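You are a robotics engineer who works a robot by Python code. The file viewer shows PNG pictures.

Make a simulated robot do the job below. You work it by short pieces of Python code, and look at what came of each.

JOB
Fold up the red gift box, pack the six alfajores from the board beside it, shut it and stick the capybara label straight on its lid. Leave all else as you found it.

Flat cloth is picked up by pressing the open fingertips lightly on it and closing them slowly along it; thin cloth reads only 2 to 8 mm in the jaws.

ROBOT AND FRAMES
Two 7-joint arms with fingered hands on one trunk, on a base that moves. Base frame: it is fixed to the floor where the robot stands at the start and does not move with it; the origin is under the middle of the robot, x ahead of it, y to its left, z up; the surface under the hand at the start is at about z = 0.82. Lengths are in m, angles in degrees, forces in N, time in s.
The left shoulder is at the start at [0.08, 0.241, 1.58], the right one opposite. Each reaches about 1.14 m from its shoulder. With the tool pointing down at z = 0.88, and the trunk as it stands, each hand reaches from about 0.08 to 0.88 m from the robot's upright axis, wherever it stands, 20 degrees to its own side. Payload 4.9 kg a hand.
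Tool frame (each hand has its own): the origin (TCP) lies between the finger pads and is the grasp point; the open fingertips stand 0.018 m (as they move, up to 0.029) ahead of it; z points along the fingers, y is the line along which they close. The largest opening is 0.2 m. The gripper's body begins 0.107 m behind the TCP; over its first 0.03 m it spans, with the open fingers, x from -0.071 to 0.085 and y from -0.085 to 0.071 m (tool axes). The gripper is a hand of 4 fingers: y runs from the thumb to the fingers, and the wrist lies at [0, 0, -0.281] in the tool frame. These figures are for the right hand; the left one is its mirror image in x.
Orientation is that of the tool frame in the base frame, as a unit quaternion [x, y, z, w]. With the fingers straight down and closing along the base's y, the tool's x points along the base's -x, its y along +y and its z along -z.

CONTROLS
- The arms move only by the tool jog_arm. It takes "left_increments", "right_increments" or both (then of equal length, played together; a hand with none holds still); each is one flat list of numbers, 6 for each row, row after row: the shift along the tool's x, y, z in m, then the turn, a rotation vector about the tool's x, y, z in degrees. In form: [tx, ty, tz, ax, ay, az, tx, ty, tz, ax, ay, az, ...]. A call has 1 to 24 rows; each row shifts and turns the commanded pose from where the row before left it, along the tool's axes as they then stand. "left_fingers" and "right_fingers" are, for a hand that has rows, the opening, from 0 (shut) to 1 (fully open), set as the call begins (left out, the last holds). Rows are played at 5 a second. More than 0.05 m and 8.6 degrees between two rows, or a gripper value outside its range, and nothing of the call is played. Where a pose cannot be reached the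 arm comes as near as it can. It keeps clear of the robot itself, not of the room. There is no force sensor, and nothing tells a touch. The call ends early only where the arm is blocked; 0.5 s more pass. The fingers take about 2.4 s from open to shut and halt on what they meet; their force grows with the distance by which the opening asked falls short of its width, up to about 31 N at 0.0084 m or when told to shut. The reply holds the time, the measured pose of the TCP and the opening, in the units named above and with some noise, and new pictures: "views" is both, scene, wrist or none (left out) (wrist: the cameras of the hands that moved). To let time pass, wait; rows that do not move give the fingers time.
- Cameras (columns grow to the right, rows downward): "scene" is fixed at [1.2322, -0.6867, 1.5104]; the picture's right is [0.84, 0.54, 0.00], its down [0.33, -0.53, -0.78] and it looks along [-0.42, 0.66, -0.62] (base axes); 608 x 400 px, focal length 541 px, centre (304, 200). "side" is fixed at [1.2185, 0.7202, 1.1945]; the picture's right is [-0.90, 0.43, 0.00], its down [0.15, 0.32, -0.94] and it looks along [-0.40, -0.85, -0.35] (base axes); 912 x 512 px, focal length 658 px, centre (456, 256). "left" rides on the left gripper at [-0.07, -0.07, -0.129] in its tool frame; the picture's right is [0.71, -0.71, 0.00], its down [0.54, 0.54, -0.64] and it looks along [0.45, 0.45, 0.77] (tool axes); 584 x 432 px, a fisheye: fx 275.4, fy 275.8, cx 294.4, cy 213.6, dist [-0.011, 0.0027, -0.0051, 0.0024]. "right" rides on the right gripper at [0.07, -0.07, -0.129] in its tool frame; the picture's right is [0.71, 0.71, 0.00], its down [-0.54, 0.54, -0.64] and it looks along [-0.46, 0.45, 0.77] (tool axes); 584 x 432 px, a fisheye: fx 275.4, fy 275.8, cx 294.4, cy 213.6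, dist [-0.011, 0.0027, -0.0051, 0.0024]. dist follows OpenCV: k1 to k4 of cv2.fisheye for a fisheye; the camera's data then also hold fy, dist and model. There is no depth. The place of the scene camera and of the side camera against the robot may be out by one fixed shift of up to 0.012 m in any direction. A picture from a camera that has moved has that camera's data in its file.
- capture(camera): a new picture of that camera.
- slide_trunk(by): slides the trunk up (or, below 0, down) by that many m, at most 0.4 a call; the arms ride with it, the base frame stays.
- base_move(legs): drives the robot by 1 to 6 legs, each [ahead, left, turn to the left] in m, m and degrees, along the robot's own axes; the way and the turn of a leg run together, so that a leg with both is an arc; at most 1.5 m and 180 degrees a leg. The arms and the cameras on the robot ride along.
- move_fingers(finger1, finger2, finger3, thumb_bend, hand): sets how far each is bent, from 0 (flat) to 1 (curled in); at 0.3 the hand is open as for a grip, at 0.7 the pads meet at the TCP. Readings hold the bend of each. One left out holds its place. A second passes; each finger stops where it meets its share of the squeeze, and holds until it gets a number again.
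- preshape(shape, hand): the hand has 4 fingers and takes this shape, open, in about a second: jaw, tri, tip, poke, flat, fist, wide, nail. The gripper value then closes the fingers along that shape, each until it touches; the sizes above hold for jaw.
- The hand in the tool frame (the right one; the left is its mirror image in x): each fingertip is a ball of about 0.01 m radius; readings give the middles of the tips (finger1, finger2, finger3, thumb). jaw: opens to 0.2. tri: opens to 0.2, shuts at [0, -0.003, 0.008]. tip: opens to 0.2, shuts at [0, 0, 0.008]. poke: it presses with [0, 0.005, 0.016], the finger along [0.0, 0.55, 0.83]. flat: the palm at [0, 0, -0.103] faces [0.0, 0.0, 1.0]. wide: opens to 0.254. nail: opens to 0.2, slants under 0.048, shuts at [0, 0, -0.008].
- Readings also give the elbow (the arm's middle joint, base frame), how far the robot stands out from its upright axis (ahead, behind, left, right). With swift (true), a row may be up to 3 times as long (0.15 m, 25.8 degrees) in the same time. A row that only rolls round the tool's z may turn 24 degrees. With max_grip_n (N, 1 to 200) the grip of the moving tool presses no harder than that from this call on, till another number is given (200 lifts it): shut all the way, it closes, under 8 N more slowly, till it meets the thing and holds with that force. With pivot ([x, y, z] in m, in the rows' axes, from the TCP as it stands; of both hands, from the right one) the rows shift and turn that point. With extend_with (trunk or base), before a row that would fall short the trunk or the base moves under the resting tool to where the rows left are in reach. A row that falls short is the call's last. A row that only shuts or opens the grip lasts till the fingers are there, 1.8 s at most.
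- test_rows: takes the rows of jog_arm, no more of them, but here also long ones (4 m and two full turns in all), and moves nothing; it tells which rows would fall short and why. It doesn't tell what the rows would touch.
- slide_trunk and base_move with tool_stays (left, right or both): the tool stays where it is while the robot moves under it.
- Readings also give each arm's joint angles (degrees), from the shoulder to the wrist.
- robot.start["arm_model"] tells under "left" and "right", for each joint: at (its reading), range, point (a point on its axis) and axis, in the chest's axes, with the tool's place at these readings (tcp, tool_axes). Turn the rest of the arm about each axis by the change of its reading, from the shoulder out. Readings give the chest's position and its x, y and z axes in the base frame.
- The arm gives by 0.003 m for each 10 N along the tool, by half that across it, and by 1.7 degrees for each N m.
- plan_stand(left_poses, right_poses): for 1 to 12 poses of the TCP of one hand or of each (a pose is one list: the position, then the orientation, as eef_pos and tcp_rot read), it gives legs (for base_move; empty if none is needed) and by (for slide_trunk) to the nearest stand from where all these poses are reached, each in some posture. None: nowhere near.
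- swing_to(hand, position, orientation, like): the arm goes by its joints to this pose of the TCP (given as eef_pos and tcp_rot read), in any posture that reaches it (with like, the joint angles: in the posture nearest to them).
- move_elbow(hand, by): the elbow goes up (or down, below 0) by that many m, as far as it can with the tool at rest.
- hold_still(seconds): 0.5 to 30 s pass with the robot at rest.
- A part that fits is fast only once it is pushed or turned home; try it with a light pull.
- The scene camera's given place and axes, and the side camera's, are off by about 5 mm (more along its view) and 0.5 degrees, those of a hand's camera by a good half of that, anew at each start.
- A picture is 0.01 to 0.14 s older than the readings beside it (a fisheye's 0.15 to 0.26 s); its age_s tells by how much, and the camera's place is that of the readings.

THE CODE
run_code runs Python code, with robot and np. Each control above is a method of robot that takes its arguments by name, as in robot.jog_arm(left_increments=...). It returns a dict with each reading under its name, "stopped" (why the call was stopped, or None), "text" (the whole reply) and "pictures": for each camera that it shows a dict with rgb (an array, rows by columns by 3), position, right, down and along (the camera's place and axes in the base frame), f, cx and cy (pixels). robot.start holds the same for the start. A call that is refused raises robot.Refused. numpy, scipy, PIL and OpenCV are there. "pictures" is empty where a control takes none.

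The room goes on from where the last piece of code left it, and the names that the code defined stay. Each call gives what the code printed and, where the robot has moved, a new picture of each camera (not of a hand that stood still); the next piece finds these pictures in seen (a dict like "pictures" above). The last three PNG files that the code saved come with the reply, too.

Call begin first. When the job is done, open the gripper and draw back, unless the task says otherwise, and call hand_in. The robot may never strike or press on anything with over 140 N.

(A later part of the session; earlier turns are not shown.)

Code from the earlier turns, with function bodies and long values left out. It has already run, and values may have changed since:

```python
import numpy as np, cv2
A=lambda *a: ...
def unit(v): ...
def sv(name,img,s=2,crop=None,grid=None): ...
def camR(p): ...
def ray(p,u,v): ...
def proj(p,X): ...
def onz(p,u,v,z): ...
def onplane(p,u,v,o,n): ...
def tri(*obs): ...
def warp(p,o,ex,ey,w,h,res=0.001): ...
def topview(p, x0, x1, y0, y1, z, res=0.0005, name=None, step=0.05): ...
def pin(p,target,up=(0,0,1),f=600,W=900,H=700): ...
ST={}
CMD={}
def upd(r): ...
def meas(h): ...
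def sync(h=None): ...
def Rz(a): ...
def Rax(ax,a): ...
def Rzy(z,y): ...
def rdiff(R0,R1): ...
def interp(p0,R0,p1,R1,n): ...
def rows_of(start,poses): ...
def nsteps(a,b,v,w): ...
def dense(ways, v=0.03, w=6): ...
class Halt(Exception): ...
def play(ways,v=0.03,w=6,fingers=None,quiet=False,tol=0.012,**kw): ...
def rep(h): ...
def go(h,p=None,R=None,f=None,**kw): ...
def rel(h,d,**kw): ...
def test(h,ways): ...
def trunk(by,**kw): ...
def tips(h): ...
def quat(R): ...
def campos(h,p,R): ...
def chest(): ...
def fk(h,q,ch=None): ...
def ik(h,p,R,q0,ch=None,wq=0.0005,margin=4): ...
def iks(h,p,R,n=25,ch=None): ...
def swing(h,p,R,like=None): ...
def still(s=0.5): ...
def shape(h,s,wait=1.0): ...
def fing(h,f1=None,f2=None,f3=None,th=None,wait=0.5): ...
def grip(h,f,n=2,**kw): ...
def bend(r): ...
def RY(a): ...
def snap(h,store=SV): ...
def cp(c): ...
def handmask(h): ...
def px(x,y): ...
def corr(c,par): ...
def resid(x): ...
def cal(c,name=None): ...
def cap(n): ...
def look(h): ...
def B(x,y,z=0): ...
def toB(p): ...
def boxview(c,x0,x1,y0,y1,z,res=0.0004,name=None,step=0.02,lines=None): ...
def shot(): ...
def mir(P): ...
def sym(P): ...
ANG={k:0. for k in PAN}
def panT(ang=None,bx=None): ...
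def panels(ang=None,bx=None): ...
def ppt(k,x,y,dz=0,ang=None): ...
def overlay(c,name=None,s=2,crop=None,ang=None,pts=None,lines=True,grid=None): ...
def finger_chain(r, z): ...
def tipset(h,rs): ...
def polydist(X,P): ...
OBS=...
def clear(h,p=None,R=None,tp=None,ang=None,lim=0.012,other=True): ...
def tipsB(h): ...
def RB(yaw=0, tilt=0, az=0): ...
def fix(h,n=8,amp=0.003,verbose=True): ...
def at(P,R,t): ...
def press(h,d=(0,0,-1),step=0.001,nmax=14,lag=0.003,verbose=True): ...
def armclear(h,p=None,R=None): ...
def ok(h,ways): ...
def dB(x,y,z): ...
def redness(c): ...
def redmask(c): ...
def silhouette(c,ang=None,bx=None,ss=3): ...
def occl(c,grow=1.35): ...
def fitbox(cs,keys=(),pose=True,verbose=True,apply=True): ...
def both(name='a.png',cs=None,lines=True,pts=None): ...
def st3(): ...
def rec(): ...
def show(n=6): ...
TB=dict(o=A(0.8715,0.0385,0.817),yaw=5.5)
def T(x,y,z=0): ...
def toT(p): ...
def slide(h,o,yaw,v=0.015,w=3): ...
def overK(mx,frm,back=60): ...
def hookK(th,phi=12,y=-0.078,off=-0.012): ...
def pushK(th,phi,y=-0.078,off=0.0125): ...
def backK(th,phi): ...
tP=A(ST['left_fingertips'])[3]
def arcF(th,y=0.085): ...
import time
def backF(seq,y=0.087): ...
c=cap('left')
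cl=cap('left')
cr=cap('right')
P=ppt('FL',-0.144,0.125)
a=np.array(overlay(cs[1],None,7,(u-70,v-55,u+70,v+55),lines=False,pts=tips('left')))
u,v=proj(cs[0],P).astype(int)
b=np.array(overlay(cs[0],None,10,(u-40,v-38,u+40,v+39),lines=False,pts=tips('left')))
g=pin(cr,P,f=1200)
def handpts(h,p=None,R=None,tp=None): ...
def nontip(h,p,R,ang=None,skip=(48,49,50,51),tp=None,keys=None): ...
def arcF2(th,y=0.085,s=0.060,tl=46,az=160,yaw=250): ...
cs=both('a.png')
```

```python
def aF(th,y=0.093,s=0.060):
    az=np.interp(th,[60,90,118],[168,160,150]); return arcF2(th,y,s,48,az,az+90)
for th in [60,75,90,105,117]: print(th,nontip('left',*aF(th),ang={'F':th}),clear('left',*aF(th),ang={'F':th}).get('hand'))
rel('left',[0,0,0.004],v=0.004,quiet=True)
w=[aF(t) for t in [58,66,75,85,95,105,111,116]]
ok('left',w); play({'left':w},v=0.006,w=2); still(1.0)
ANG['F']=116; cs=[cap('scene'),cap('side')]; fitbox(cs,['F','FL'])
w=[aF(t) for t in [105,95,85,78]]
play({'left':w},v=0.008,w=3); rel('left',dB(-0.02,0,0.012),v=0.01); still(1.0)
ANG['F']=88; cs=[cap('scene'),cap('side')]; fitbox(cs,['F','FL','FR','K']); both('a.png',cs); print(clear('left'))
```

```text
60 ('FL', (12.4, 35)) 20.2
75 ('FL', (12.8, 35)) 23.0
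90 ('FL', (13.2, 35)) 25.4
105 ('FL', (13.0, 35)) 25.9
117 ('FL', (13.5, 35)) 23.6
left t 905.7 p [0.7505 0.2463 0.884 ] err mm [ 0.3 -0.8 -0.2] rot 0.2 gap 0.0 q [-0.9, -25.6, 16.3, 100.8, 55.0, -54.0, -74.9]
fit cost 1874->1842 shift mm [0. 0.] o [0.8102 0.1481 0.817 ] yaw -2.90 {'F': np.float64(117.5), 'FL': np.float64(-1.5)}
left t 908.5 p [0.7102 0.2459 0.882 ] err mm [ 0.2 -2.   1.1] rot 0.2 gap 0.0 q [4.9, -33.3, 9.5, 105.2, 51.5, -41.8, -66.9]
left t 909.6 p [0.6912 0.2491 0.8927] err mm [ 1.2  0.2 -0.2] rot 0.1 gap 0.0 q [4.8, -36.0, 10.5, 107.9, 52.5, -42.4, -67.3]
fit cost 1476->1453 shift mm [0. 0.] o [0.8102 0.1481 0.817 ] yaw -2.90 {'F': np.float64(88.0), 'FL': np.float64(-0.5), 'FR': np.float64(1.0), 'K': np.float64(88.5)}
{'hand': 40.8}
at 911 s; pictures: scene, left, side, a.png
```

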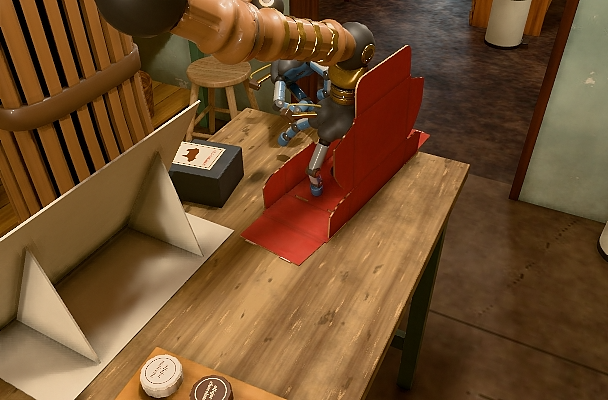

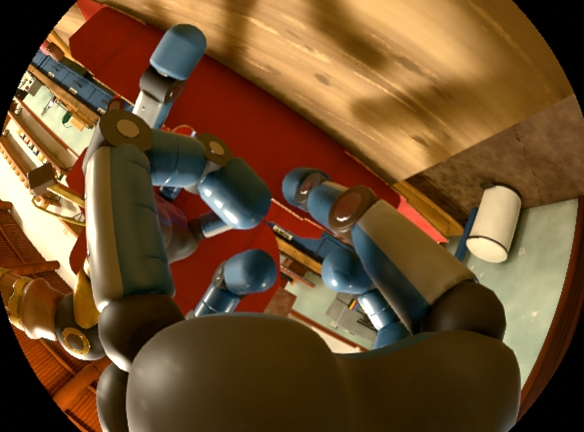

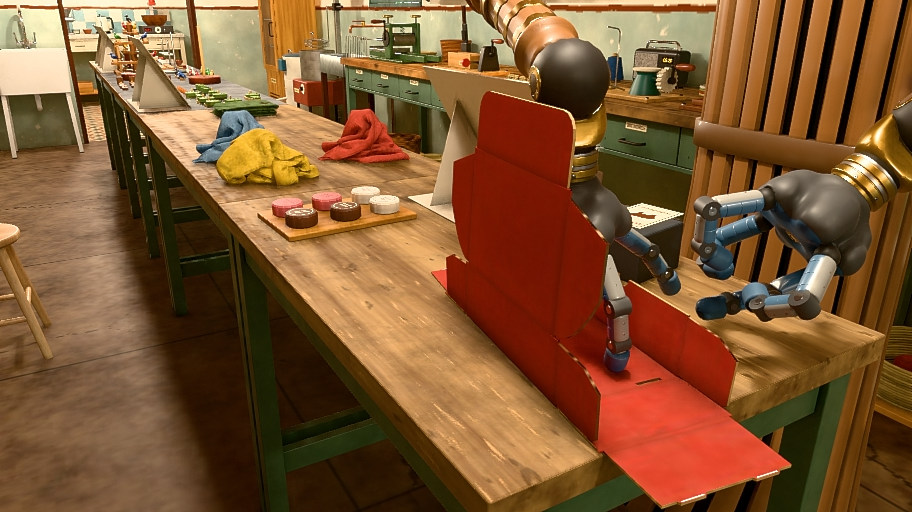

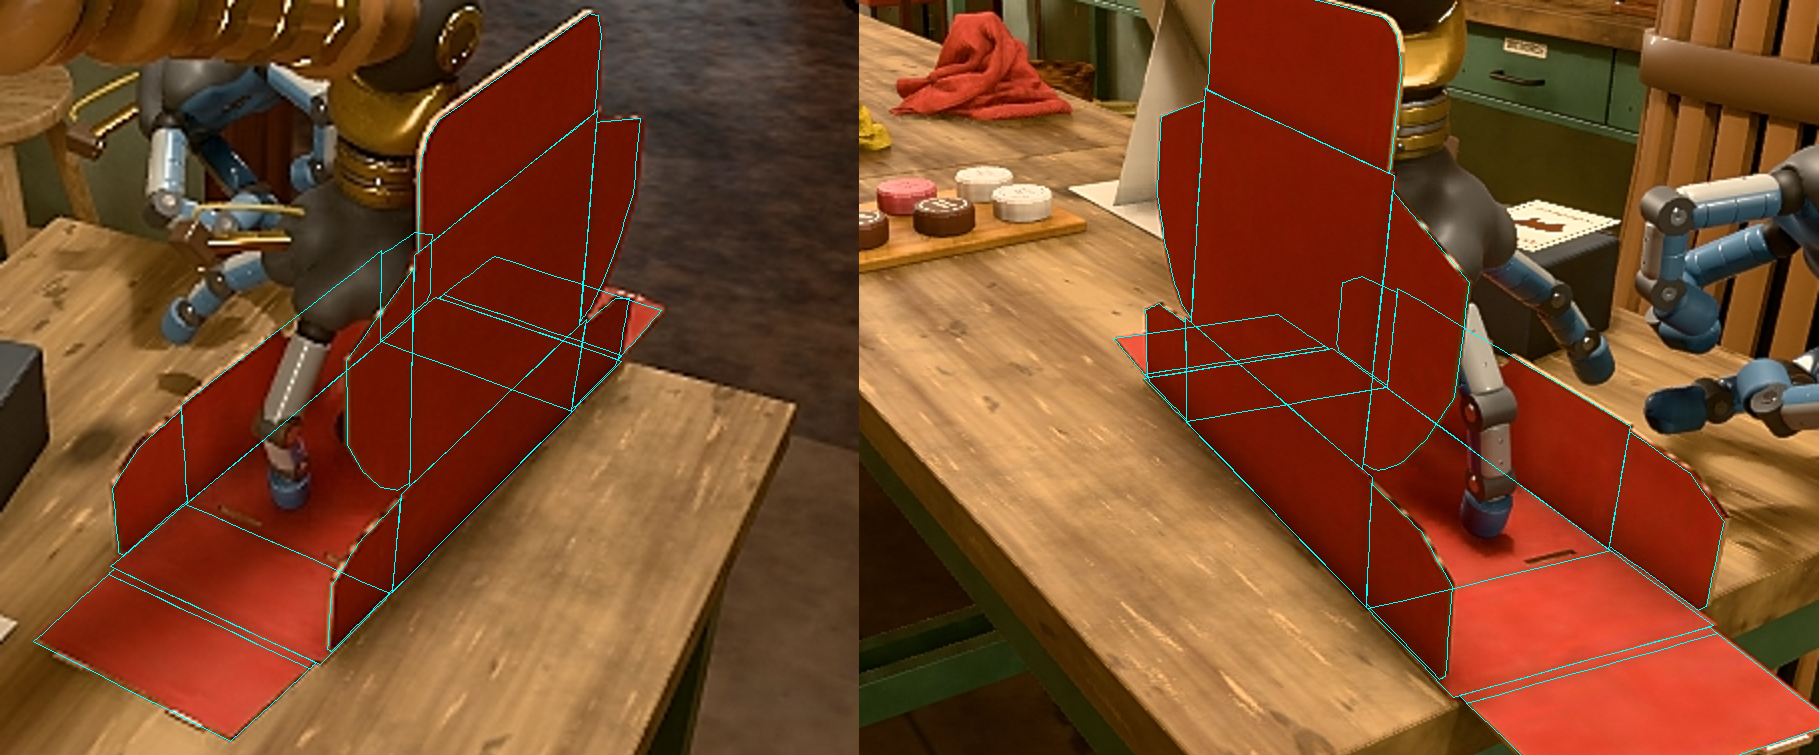

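```python
for k in ['FL','FR']: ANG[k]=0.
go('left',CMD['left'][0]+dB(-0.02,0.05,0.01),v=0.02,quiet=True)
R=RB(0,3,0); pH=at(B(-0.018,-0.068,0.0165),R,A(0,0,0.008))
go('right',meas('right')[0]+A(0,0,0.012),v=0.005,tol=0.02,quiet=True); still(0.5)
fing('right',f2=bend(0.072),th=bend(0.072),wait=1.0)
print(clear('right',pH+A(0,0,0.012),R),armclear('right',pH,R))
go('right',pH+A(0,0,0.012),R,v=0.015); still(0.5); print(tipsB('right').round(1))
def earpose(k,al,az,tl=52,s=0.052,zz=0.03,yaw=None,t=None):
    sx=-1 if k[0]=='F' else 1; sy=1 if k[1]=='L' else -1
    R=RB(az+90 if yaw is None else yaw,tl,az)
    return at(ppt(k,sx*(0.0745+zz),sy*(0.113+s),-0.013,ang={k:al}),R,tP if t is None else t),R
for k,azs in [('FL',(150,105)),('KL',(95,100))]:
    W=[]
    for al in [-12,0,30,60,90,112]:
        p,R=earpose(k,al,np.interp(al,[0,112],azs)); W.append((p,R)); c=clear('left',p,R,ang={k:max(al,0)}); print(k,al,c,nontip('left',p,R,ang={k:max(al,0)}))
    test('left',W)
```

```text
{'lid': (11.8, 56)} {'q': [17.0, 43.0, -106.0, 76.0, 48.0, -69.0, -8.0], 'e': np.float64(0.0), 'card': 0.083, 'elbow': [0.71, -0.28, 1.3]}
right t 916.5 p [0.7888 0.0811 0.8532] err mm [-0.4  0.  -0.3] rot 0.2 gap 0.143 q [18.5, 43.2, -105.9, 79.0, 47.1, -71.2, -6.8]
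[[-155.9  -67.9   53.8]
 [ -18.8    3.9   28.2]
 [ -21.8  -68.5   38.5]
 [ -18.2 -139.7   28.2]]
FL -12 {} ('FL', (20.6, 22))
FL 0 {'FL': (2.0, 51)} ('FL', (16.7, 22))
FL 30 {'FL': (2.0, 51)} ('FL', (17.1, 22))
FL 60 {'FL': (2.0, 51)} ('FL', (17.8, 22))
FL 90 {'F': (5.7, 9), 'FL': (1.9, 51)} ('F', (5.7, 9))
FL 112 {'F': (-5.3, 9), 'FL': (-5.3, 9)} ('F', (-5.3, 9))
every row is in reach
left fingertips at the last pose, as now bent (base frame): [[0.753, 0.283, 0.879], [0.79, 0.27, 0.907], [0.819, 0.299, 0.879], [0.794, 0.255, 0.851]]
KL -12 {'KL': (6.9, 48), 'DL': (10.6, 18)} ('KL', (8.2, 12))
KL 0 {'KL': (-2.8, 48), 'DL': (0.1, 18)} ('DL', (0.1, 18))
KL 30 {'KL': (1.5, 51), 'DL': (-2.6, 18)} ('DL', (-2.6, 18))
KL 60 {'FL': (9.5, 5), 'KL': (1.8, 51)} ('FL', (9.5, 5))
KL 90 {'FL': (-8.6, 5), 'KL': (2.0, 51)} ('FL', (-8.6, 5))
KL 112 {'F': (8.9, 5), 'FL': (-10.8, 5), 'KL': (2.1, 51)} ('FL', (-10.8, 5))
left hand would fall short: row 1 (row 1: the arm is stretched; short by 0.006 m and 1.0 degrees; another posture of the arm reaches the last pose; with extend_with the robot looks for a place from which the rows are in reach)
left fingertips at the last pose, as now bent (base frame): [[0.8, 0.284, 0.879], [0.836, 0.269, 0.907], [0.867, 0.294, 0.879], [0.838, 0.253, 0.851]]
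at 917 s; pictures: scene, right, left, side
```

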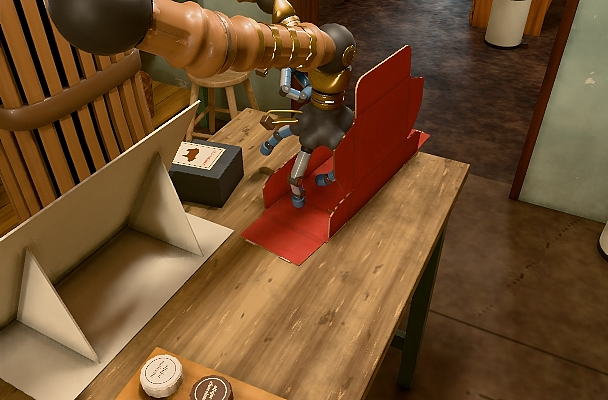

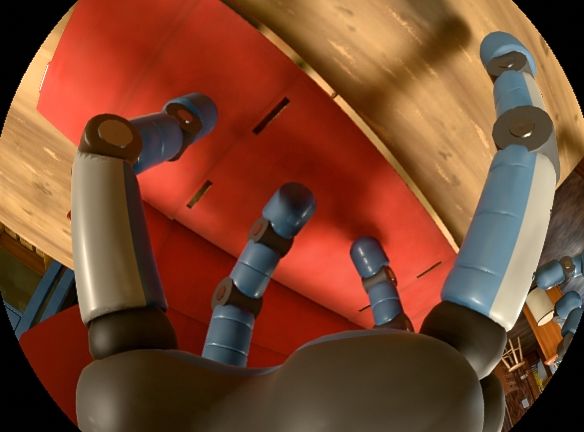

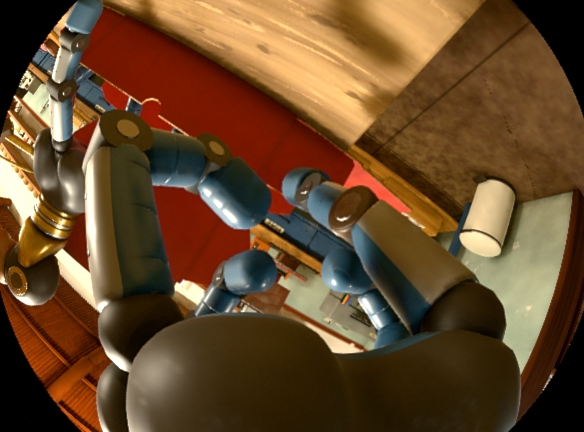

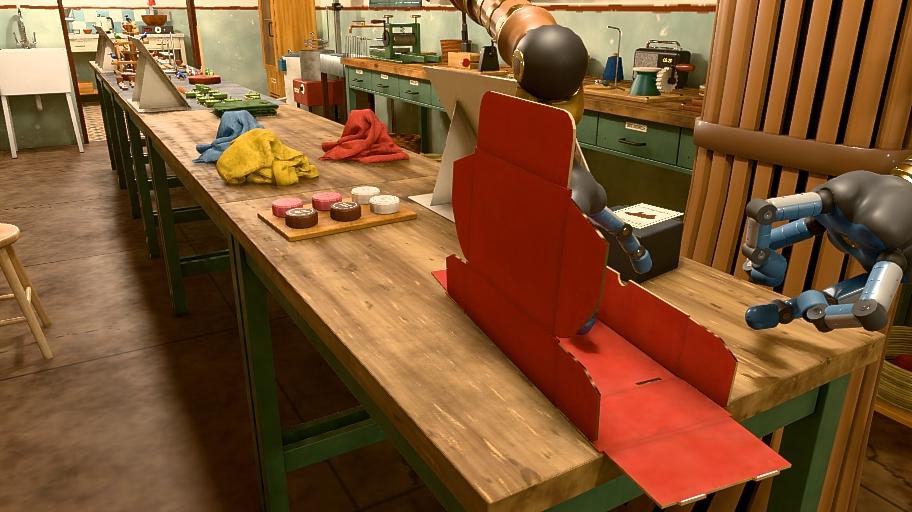

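```python
def pdist(X,P):
    # vectorised distance of points X(...,3) to planar polygon P
    n=unit(np.cross(P[1]-P[0],P[2]-P[0])); e=unit(P[1]-P[0]); f=np.cross(n,e)
    P2=np.c_[(P-P[0])@e,(P-P[0])@f]; D=X-P[0]; x=D@e; y=D@f; hh=D@n
    best=np.full(x.shape,1e9); ins=np.zeros(x.shape,bool)
    for i in range(len(P2)):
        a=P2[i]; b=P2[(i+1)%len(P2)]; d=b-a; L=d@d
        if L<1e-12: continue
        t=np.clip(((x-a[0])*d[0]+(y-a[1])*d[1])/L,0,1); best=np.minimum(best,(x-a[0]-t*d[0])**2+(y-a[1]-t*d[1])**2)
        if abs(d[1])>1e-12: ins^=((a[1]>y)!=(b[1]>y))&(x<a[0]+(y-a[1])*d[0]/d[1])
    return np.sqrt(np.where(ins,0,best)+hh**2)
def tabledist(X):
    q=(X-TB['o'])@Rz(TB['yaw']); dx=np.maximum(np.maximum(q[...,0]-0.172,-0.41-q[...,0]),0); dy=np.maximum(q[...,1]-0.293,0); dz=q[...,2]
    side=np.hypot(dx,dy); return np.where(dz>0,np.hypot(side,dz),np.where(side>0,side,dz))
def shoulder(h): return fk(h,ST[h+'_joint angles'])[2][1]
def score(h,P,Rs,t,ang=None,touch=(),skip=(49,50,51),tp=None,other=True,reach=0.845):
    # min clearance (m) for each orientation in Rs with tool point t at P
    X0,r=handpts(h,np.zeros(3),np.eye(3),tp)
    X=np.einsum('nij,mj->nmi',Rs,X0-A(t))+A(P); out=np.full(len(Rs),1.)
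    for k,Q in panels(ang).items():
        d=pdist(X,Q)-r-0.0015
        if k in touch: d[:,list(skip)]=1
        out=np.minimum(out,d.min(1))
    for k,Q in OBS.items(): out=np.minimum(out,(pdist(X,Q)-r-0.015).min(1))
    out=np.minimum(out,(tabledist(X)-r).min(1))
    if other is not False:
        Y,s=handpts('left' if h=='right' else 'right') if other is True else other
        out=np.minimum(out,(np.sqrt(((X[:,:,None]-Y[None,None])**2).sum(-1))-r[:,None]-s[None]).min((1,2))-0.005)
    W=np.einsum('nij,j->ni',Rs,A(0,0,-0.281)-A(t))+A(P)
    return np.where(np.linalg.norm(W-shoulder(h),axis=1)>reach,-0.05,out)
def plan(h,steps,t,azs,tls,rolls,capc=0.014,wturn=0.00006,**kw):
    # steps: list of (P,ang,touch); orientation = RB(az+90+roll,tilt,az)
    G=[(a,b,c) for a in azs for b in tls for c in rolls]; Rs=np.array([RB(a+90+c,b,a) for a,b,c in G])
    tr=np.einsum('aij,bij->ab',Rs,Rs); D=np.degrees(np.arccos(np.clip((tr-1)/2,-1,1)))
    S=[score(h,P,Rs,t,ang,touch,**kw) for P,ang,touch in steps]
    C=[(capc-np.minimum(s,capc))**2/capc for s in S]; acc=C[0]; back=[]
    for c in C[1:]:
        M=acc[:,None]+wturn*D*(1+D/15); back.append(M.argmin(0)); acc=M.min(0)+c
    i=int(acc.argmin()); idx=[i]
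    for b in back[::-1]: i=int(b[i]); idx.append(i)
    idx=idx[::-1]
    for j,i in enumerate(idx): print(j,G[i],round(S[j][i]*1000,1),end=' | ')
    print()
    return [(at(steps[j][0],Rs[i],t),Rs[i]) for j,i in enumerate(idx)]
def earpt(k,al,s=0.054,zz=0.03,off=-0.013):
    sx=-1 if k[0]=='F' else 1; sy=1 if k[1]=='L' else -1
    return ppt(k,sx*(0.0745+zz),sy*(0.113+s),off,ang={k:al})
als=[-15,0,15,30,45,60,75,90,102,113]
t0=time.time()
WFL=plan('left',[(earpt('FL',a),{'FL':max(a,0)},('FL',)) for a in als],tP,range(60,171,10),[40,50,60],[-30,0,30]); test('left',WFL)
WKL=plan('left',[(earpt('KL',a),{'KL':max(a,0),'FL':83},('KL',)) for a in als],tP,range(60,141,10),[40,50,60,70],[-45,-20,0,20,45]); test('left',WKL)
print(time.time()-t0, shoulder('left'))
```

```text
0 (150, 50, -30) 19.8 | 1 (150, 50, -30) 11.7 | 2 (140, 50, -30) 13.0 | 3 (130, 60, -30) 14.6 | 4 (120, 60, -30) 15.1 | 5 (110, 60, -30) 15.5 | 6 (110, 60, -30) 14.4 | 7 (100, 60, -30) 12.2 | 8 (100, 60, -30) 7.8 | 9 (100, 50, -30) 7.5 | 
every row is in reach
left fingertips at the last pose, as now bent (base frame): [[0.76, 0.295, 0.868], [0.776, 0.268, 0.904], [0.821, 0.282, 0.894], [0.795, 0.253, 0.851]]
0 (90, 40, -45) 4.6 | 1 (90, 40, -45) 5.2 | 2 (90, 40, -45) 9.4 | 3 (90, 40, -45) 12.9 | 4 (80, 40, -20) 14.5 | 5 (90, 50, -20) 17.1 | 6 (100, 60, -20) 14.7 | 7 (100, 60, -20) 13.3 | 8 (100, 60, -20) 5.6 | 9 (100, 60, -20) 1.2 | 
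every row is in reach
left fingertips at the last pose, as now bent (base frame): [[0.799, 0.292, 0.863], [0.822, 0.274, 0.902], [0.864, 0.29, 0.883], [0.836, 0.251, 0.85]]
2.4685959815979004 [0.3629 0.2154 1.6303]
at 917 s; pictures: scene, side
```

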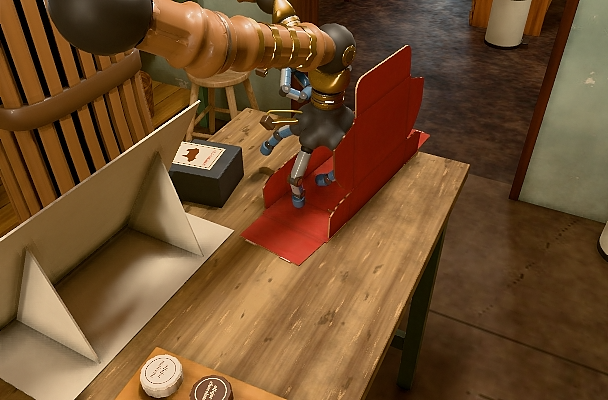

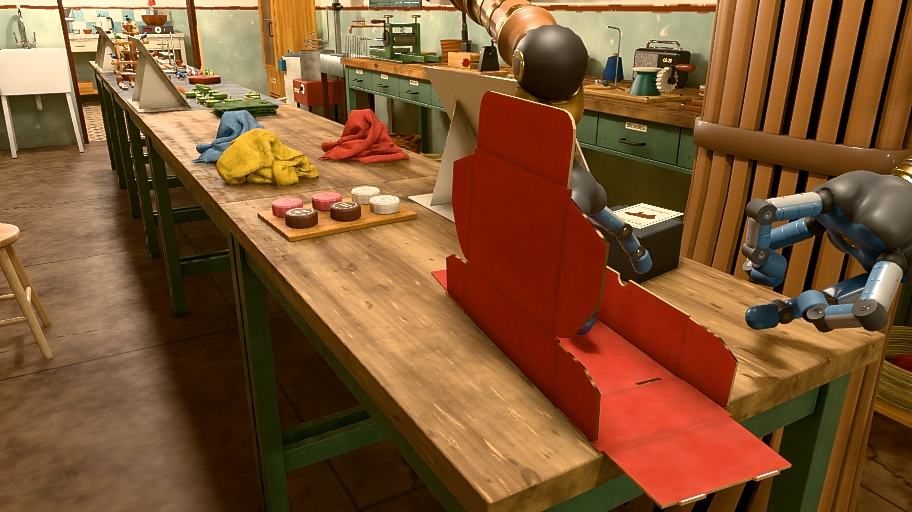

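```python
def pathclear(h,ways,ang=None,v=0.01,w=4,lim=0.006):
    d=dense({h:ways},v,w)[h]; worst={}
    for i,(p,R) in enumerate(d):
        for k,x in clear(h,p,R,ang=ang,lim=lim).items():
            val=x if k=='hand' else x[0]
            if k not in worst or val<worst[k][0]: worst[k]=(val,i,len(d))
    return worst
go('right',pH+A(0,0,0.003),v=0.004,quiet=True); press('right',step=0.0015,nmax=8,lag=0.005)
pre=(WFL[0][0]+dB(-0.015,0.01,0.005),WFL[0][1])
print(pathclear('left',[pre,WFL[0]]))
play({'left':[pre,WFL[0]]},v=0.015,w=4)
play({'left':WFL[1:7]},v=0.006,w=3); still(0.5)
ANG['FL']=75; cs=[cap('scene'),cap('side')]; fitbox(cs,['F','FL']); both('a.png',cs); print(tipsB('right').round(1))
```

```text
right lags [-1.   1.1  2.3  4.4  5.2] tips [[-156.5, -66.4, 42.4], [-15.5, 8.1, 18.8], [-22.4, -67.0, 27.6], [-19.3, -143.8, 16.8]]
{}
left t 926.7 p [0.7119 0.318  0.8516] err mm [ 1.2  0.  -1.9] rot 0.2 gap 0.0 q [-14.0, -26.9, 32.1, 92.1, 69.8, -53.7, -117.4]
left t 932.4 p [0.7887 0.2947 0.8537] err mm [ 0.8 -1.1 -1.2] rot 0.2 gap 0.0 q [-8.9, 13.1, 62.1, 59.4, 34.2, -105.2, -159.7]
fit cost 1644->1422 shift mm [1.  1.5] o [0.8112 0.1496 0.817 ] yaw -3.05 {'F': np.float64(86.5), 'FL': np.float64(75.0)}
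[[-155.3  -67.5   43.4]
 [ -24.8    0.9   19.3]
 [ -21.2  -68.7   29.1]
 [ -18.6 -149.2   17.4]]
at 933 s; pictures: scene, right, left, side, a.png
```

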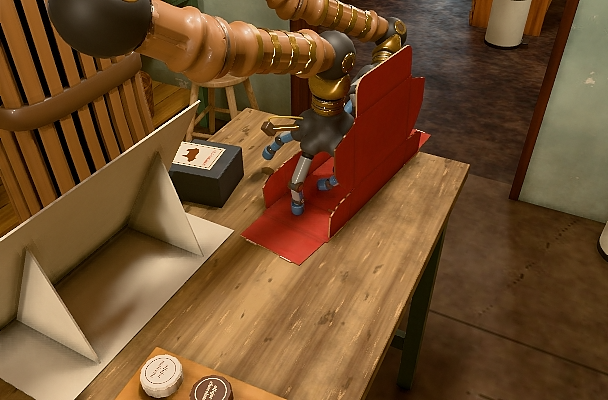

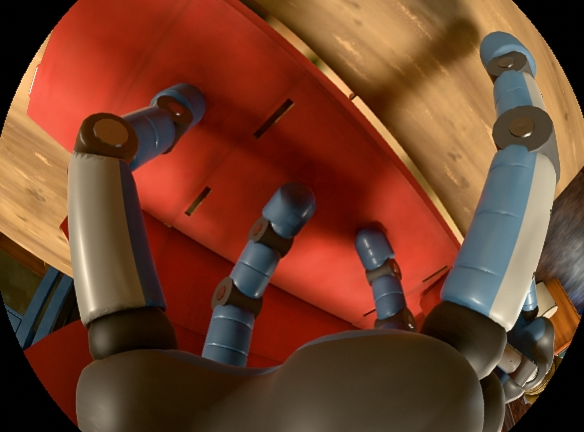

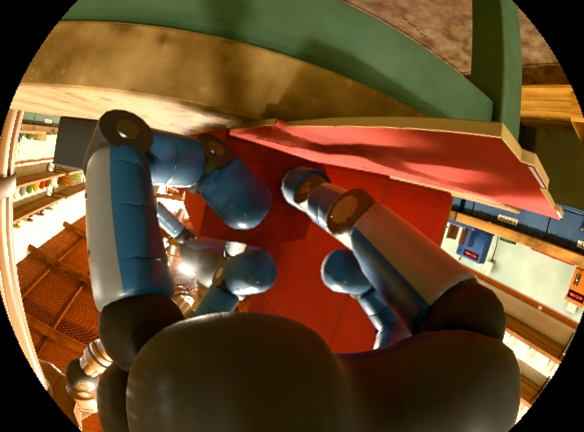

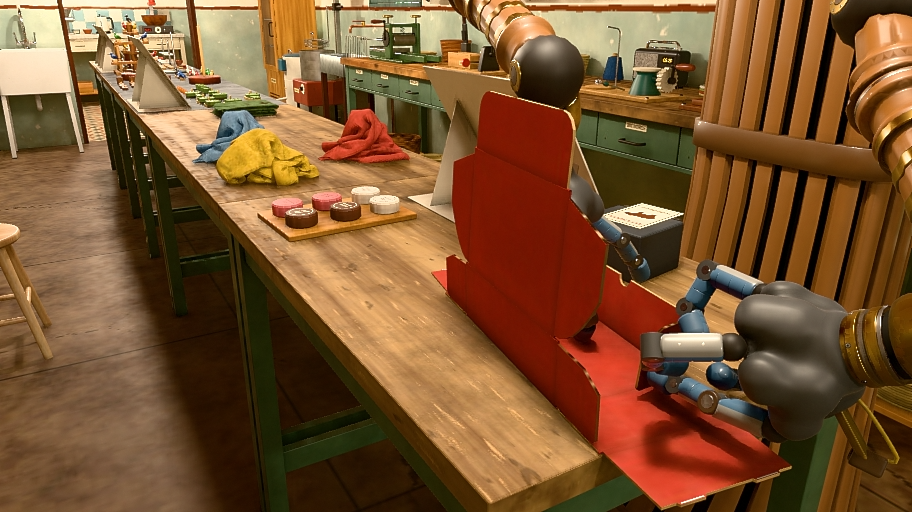

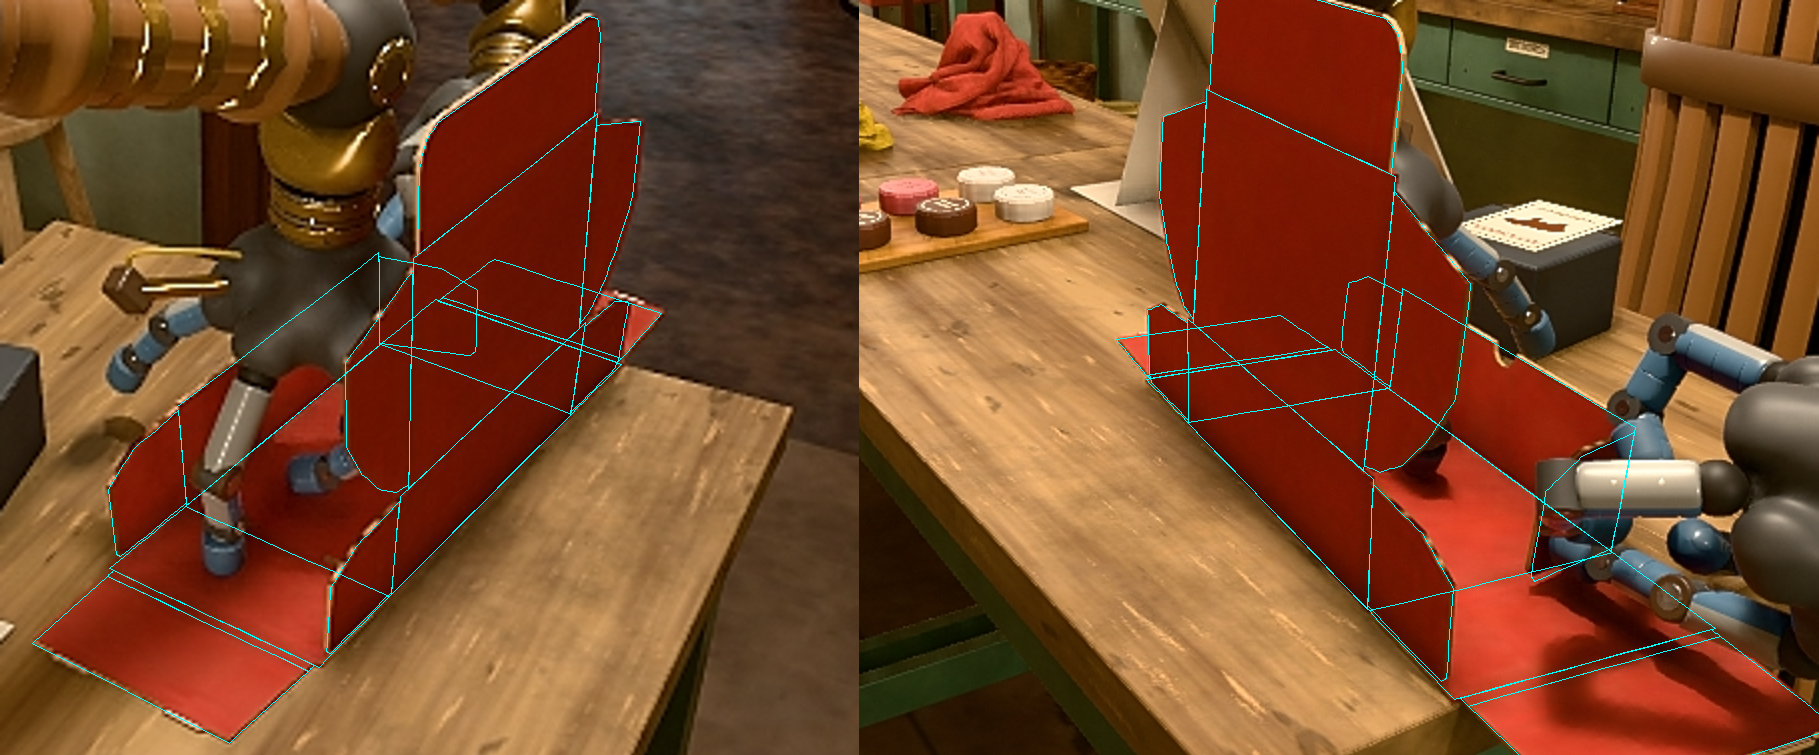

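```python
ok('left',WFL[7:]); play({'left':WFL[7:]},v=0.005,w=3); still(1.0)
ANG['FL']=112; cs=[cap('scene'),cap('side')]; c=cap('left'); overlay(cs[1],'b.png',3,(520,250,820,480))
back=[WFL[8],WFL[7],WFL[6]]
play({'left':back},v=0.008,w=3,quiet=True); rel('left',dB(0,0.035,0.012),v=0.012); still(1.0)
ANG['FL']=83; cs=[cap('scene'),cap('side')]; fitbox(cs,['F','FL']); both('a.png',cs); print(clear('left'))
```

```text
left t 935.6 p [0.794  0.2586 0.8557] err mm [ 0.6 -0.7 -0.7] rot 0.2 gap 0.0 q [-15.7, 9.0, 52.0, 68.1, 33.9, -102.7, -154.2]
left t 940.3 p [0.7884 0.3285 0.8661] err mm [-1.3 -2.2 -0.8] rot 0.3 gap 0.0 q [0.9, 15.3, 55.7, 58.0, 31.5, -108.1, -161.0]
fit cost 1445->1361 shift mm [0. 0.] o [0.8112 0.1496 0.817 ] yaw -3.05 {'F': np.float64(85.0), 'FL': np.float64(83.0)}
{'table': (11.3, 64)}
at 941 s; pictures: scene, left, side, b.png, a.png
```

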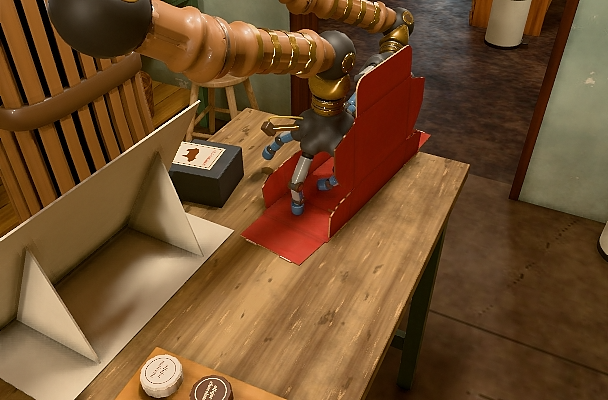

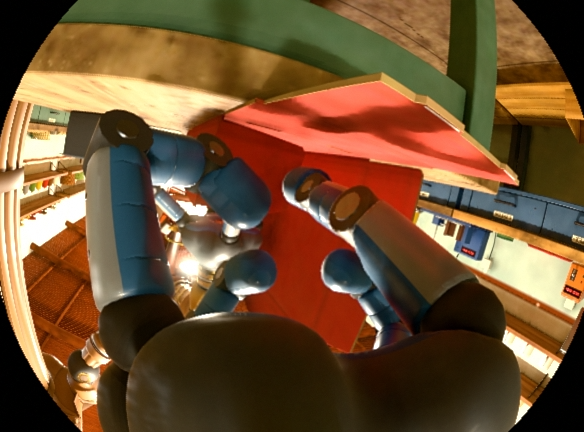

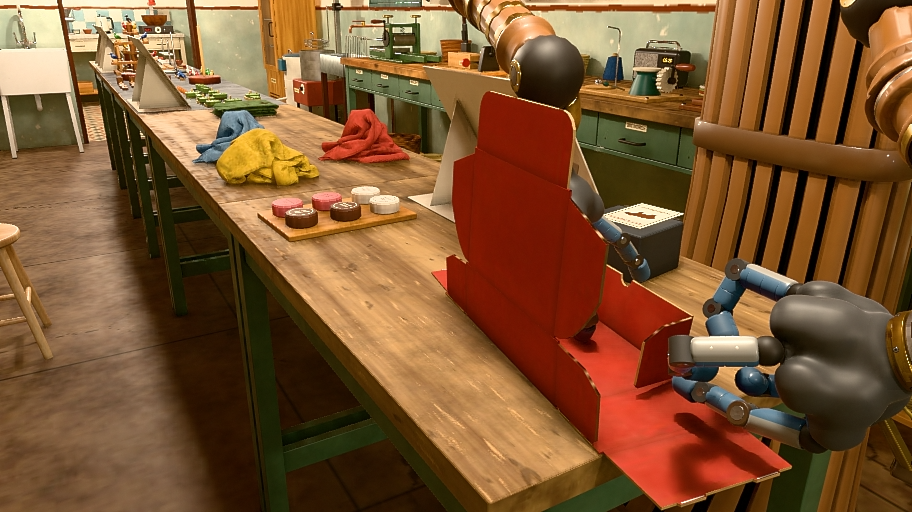

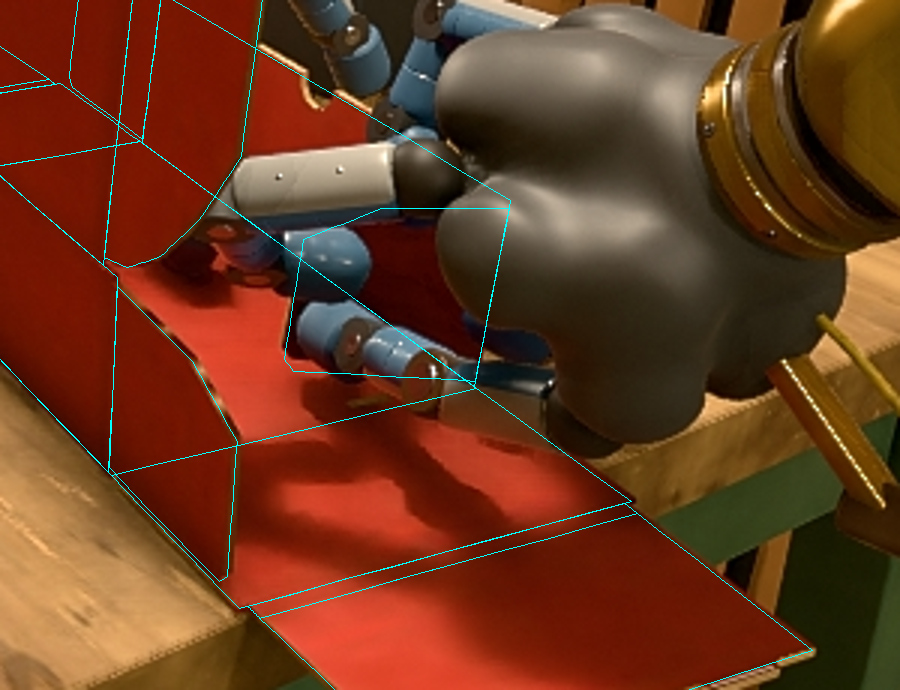

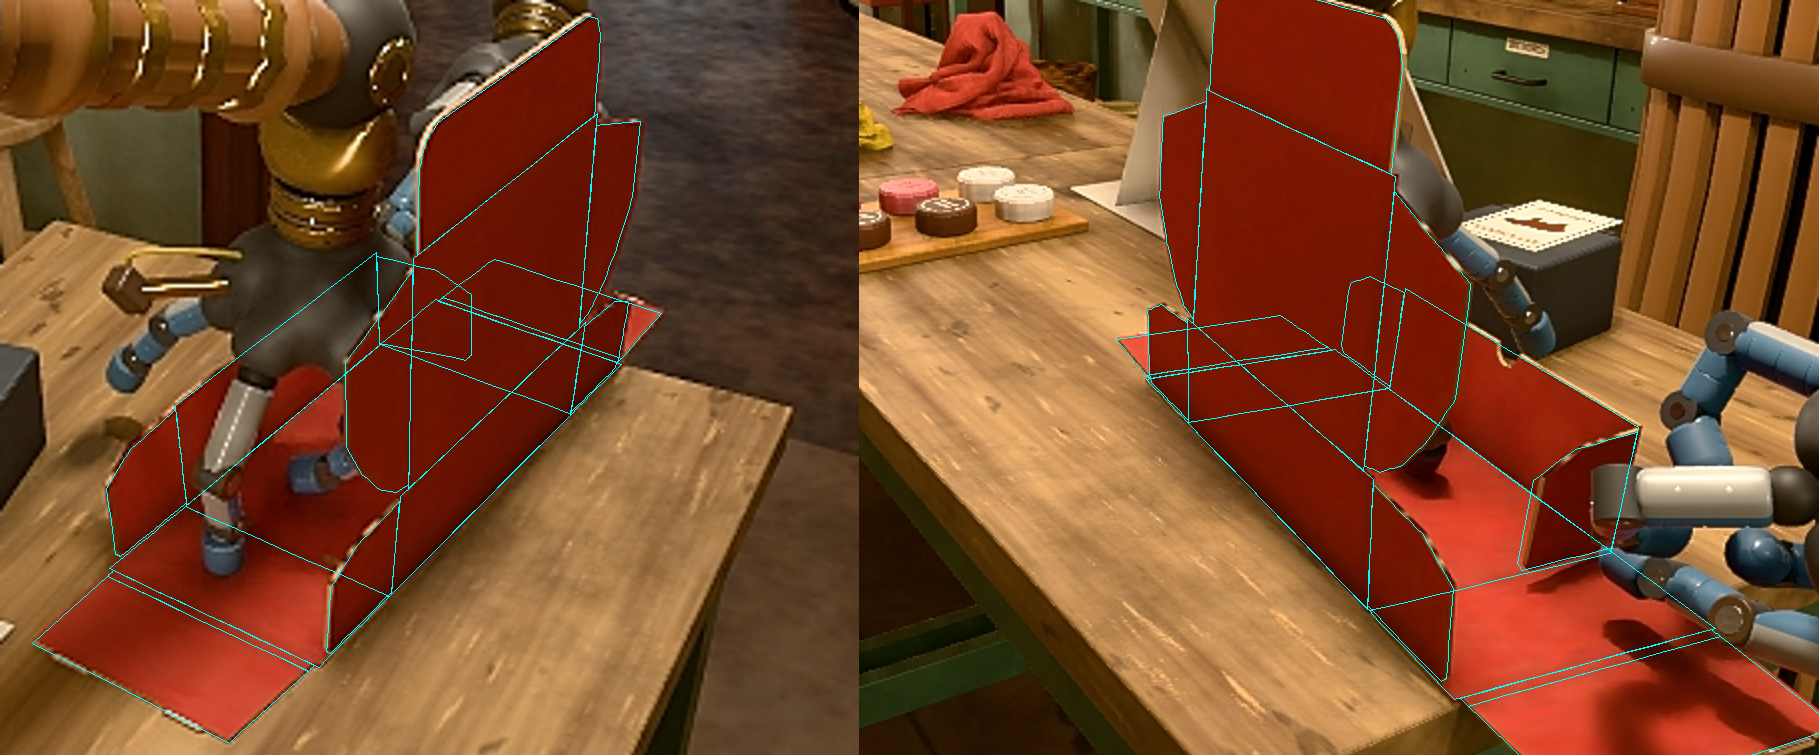

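```python
ANG['FL']=81
als=[-18,0,15,30,45,60,75,90,102,113]
WKL=plan('left',[(earpt('KL',a,s=0.056),{'KL':max(a,0)},('KL',)) for a in als],tP,range(70,131,10),[30,40,50,60],[-70,-55,-40,-20,0],reach=0.85)
R0=WKL[0][1]
via=[(CMD['left'][0]+dB(0,0.03,0.01),CMD['left'][1]),(at(B(0.04,0.225,0.05),R0,tP),R0),(at(B(0.104,0.215,0.04),R0,tP),R0)]
print(pathclear('left',via+[WKL[0]])); test('left',via+WKL)
for (p,R),a in zip(WKL,als): print(a,clear('left',p,R,ang={'KL':max(a,0)}))
```

```text
0 (70, 30, -55) 6.1 | 1 (70, 30, -40) 9.3 | 2 (80, 40, -40) 11.3 | 3 (90, 40, -40) 12.4 | 4 (80, 40, -20) 15.5 | 5 (90, 50, -20) 17.1 | 6 (90, 50, -20) 14.2 | 7 (100, 60, -20) 13.3 | 8 (100, 60, -20) 5.4 | 9 (100, 60, -20) 0.2 | 
{'DL': (-5.5, 20, 34)}
left hand would fall short: row 2, 3, 4 (row 2: joint 7 at its end (1 is at the shoulder); short by 0.014 m and 12.0 degrees; another posture of the arm reaches the last pose; with extend_with the robot looks for a place from which the rows are in reach)
left fingertips at the last pose, as now bent (base frame): [[0.799, 0.293, 0.864], [0.821, 0.275, 0.902], [0.864, 0.291, 0.883], [0.836, 0.252, 0.851]]
-18 {'KL': (7.6, 22)}
0 {'KL': (1.1, 51)}
15 {'KL': (1.3, 51)}
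30 {'KL': (1.3, 51)}
45 {'KL': (1.6, 51)}
60 {'KL': (1.8, 51)}
75 {'KL': (2.0, 51)}
90 {'KL': (2.2, 51), 'table': (3.5, 64)}
102 {'KL': (2.3, 51), 'Li': (6.9, 64), 'table': (3.6, 64)}
113 {'K': (11.5, 35), 'FL': (1.7, 9), 'KL': (2.3, 51), 'Li': (2.6, 64), 'DL': (4.8, 33), 'table': (3.6, 64)}
at 941 s; pictures: scene, side
```

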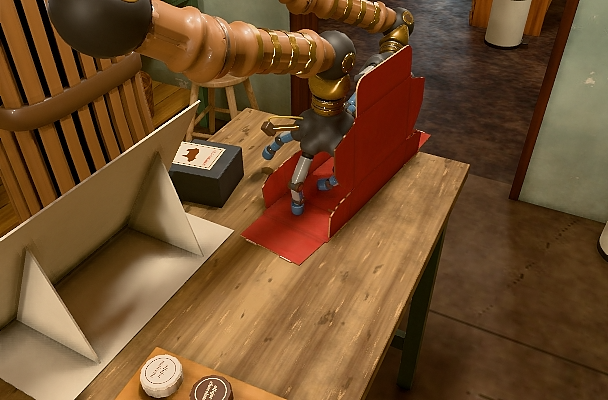

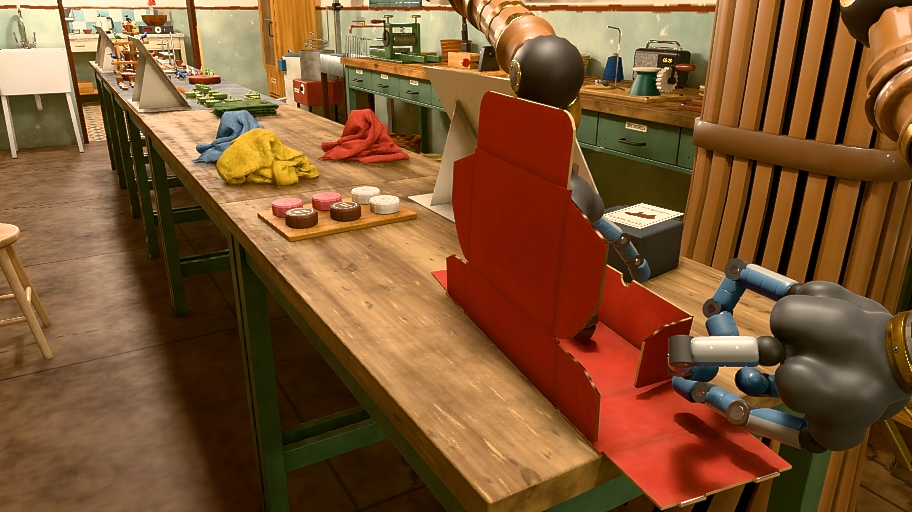

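```python
go('left',CMD['left'][0]+dB(0,0.04,0.02),v=0.015,quiet=True)
go('right',pH+A(0,0,0.012),v=0.005,tol=0.02,quiet=True); still(0.5)
tg=dict(CMD)
trunk(-0.04,tool_stays='both'); still(0.5); sync(); 
print(armclear('right'), ST['left_joint angles'])
play({h:[tg[h]] for h in tg},quiet=True); fing('right',f2=bend(0.072),th=bend(0.072),wait=0.5); fix(['left','right'],n=6,amp=0.002)
als=[-18,0,15,30,45,60,75,90,102,113]
WKL=plan('left',[(earpt('KL',a,s=0.056),{'KL':max(a,0)},('KL',)) for a in als],tP,range(70,131,10),[30,40,50,60],[-20,-5,10,25,40,55],reach=0.85)
R0=WKL[0][1]
via=[(at(B(0.04,0.24,0.05),R0,tP),R0),(at(B(0.11,0.23,0.04),R0,tP),R0)]
print(pathclear('left',via+[WKL[0]])); test('left',via+WKL)
for (p,R),a in zip(WKL,als): print(a,clear('left',p,R,ang={'KL':max(a,0)}))
```

```text
trunk [-0.608, 0.232] None
{'q': [20.0, 45.0, -106.0, 85.0, 48.0, -75.0, -5.0], 'e': 0, 'card': 0.081, 'elbow': [0.72, -0.31, 1.27]} [6.0, 15.8, 50.7, 65.1, 33.6, -115.4, -156.3]
fix left [-0.1 -0.3  0.6] [ 0.2  -0.17  0.15] sd [0.7 0.4 0.9] [0.15 0.14 0.16]
fix right [-0.5 -0.5 -1.5] [0.08 0.09 0.09] sd [0.6 0.8 0.6] [0.17 0.2  0.1 ]
0 (70, 30, 10) 6.6 | 1 (70, 40, 10) 2.6 | 2 (80, 40, -20) 9.0 | 3 (80, 40, -20) 12.7 | 4 (80, 40, -20) 15.5 | 5 (80, 50, -5) 17.4 | 6 (80, 50, -5) 18.1 | 7 (90, 60, -5) 14.3 | 8 (90, 60, -5) 13.0 | 9 (90, 60, -5) 2.0 | 
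{'DL': (4.2, 14, 26)}
every row is in reach
left fingertips at the last pose, as now bent (base frame): [[0.803, 0.295, 0.871], [0.833, 0.276, 0.904], [0.871, 0.29, 0.876], [0.835, 0.252, 0.851]]
-18 {'KL': (8.1, 11)}
0 {'KL': (1.5, 51), 'DL': (4.1, 18)}
15 {'KL': (1.3, 51)}
30 {'KL': (1.5, 51)}
45 {'KL': (1.6, 51)}
60 {'KL': (1.9, 51)}
75 {'KL': (2.0, 51)}
90 {'KL': (2.2, 51)}
102 {'KL': (2.3, 51)}
113 {'K': (7.1, 35), 'FL': (3.5, 9), 'KL': (2.3, 51)}
at 955 s; pictures: scene, right, left, side
```

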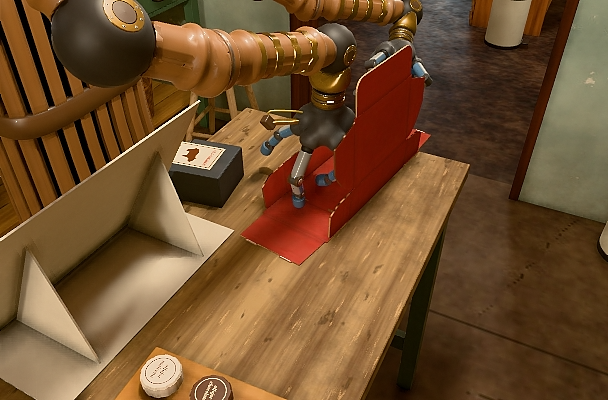

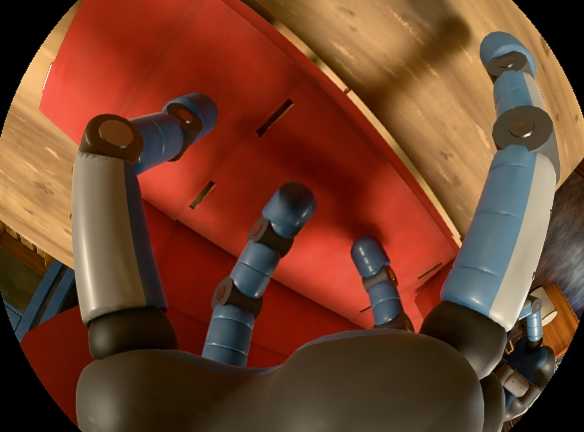

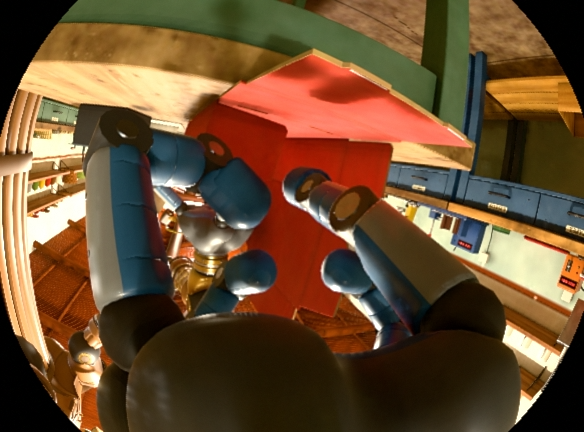

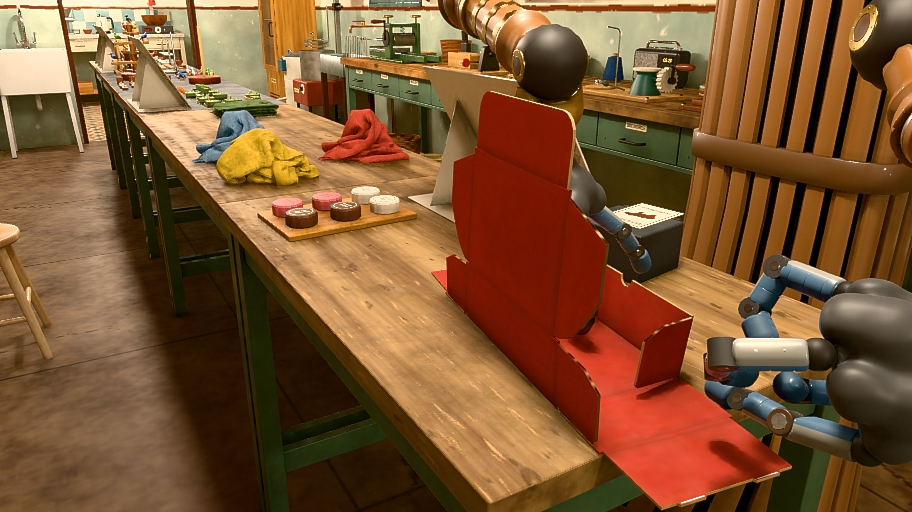

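```python
WKL=plan('left',[(earpt('KL',a,s=np.interp(a,[0,45],[0.063,0.056]),zz=0.027),{'KL':max(a,0)},('KL',)) for a in als],tP,range(70,111,10),[35,42,50,60],[-20,-5,10],reach=0.856)
R0=WKL[0][1]
via=[(at(B(0.04,0.26,0.05),R0,tP),R0),(at(B(0.105,0.235,0.04),R0,tP),R0)]
print(pathclear('left',via+[WKL[0]])); ok('left',via+WKL)
go('right',pH+A(0,0,0.003),v=0.004,quiet=True); press('right',step=0.0015,nmax=8,lag=0.004)
play({'left':via+[WKL[0]]},v=0.015,w=4)
play({'left':WKL[1:5]},v=0.006,w=3); still(0.5)
ANG['KL']=45; cs=[cap('scene'),cap('side')]; fitbox(cs,['K','KL']); both('a.png',cs); print(tipsB('right').round(1))
```

```text
0 (80, 42, 10) 7.4 | 1 (80, 42, 10) 4.5 | 2 (90, 50, -20) 8.6 | 3 (90, 50, -20) 11.3 | 4 (90, 50, -20) 14.5 | 5 (90, 50, -5) 14.6 | 6 (90, 50, -5) 15.3 | 7 (90, 50, -5) 14.7 | 8 (90, 60, -5) 11.3 | 9 (90, 60, -5) 2.0 | 
{}
left hand would fall short: row 2 (row 2: the arm is stretched; short by 0.01 m and 0.0 degrees; another posture of the arm reaches the last pose; with extend_with the robot looks for a place from which the rows are in reach)
left fingertips at the last pose, as now bent (base frame): [[0.803, 0.295, 0.868], [0.833, 0.276, 0.901], [0.871, 0.29, 0.873], [0.835, 0.252, 0.848]]
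Traceback (most recent call last):
  File "code91", line 4, in <module>
    print(pathclear('left',via+[WKL[0]])); ok('left',via+WKL)
                                           ~~^^^^^^^^^^^^^^^^
  File "code24", line 11, in ok
    if not good: print(r['text']); raise Halt()
                                   ^^^^^^^^^^^^
Halt
at 955 s; pictures: scene, side
```

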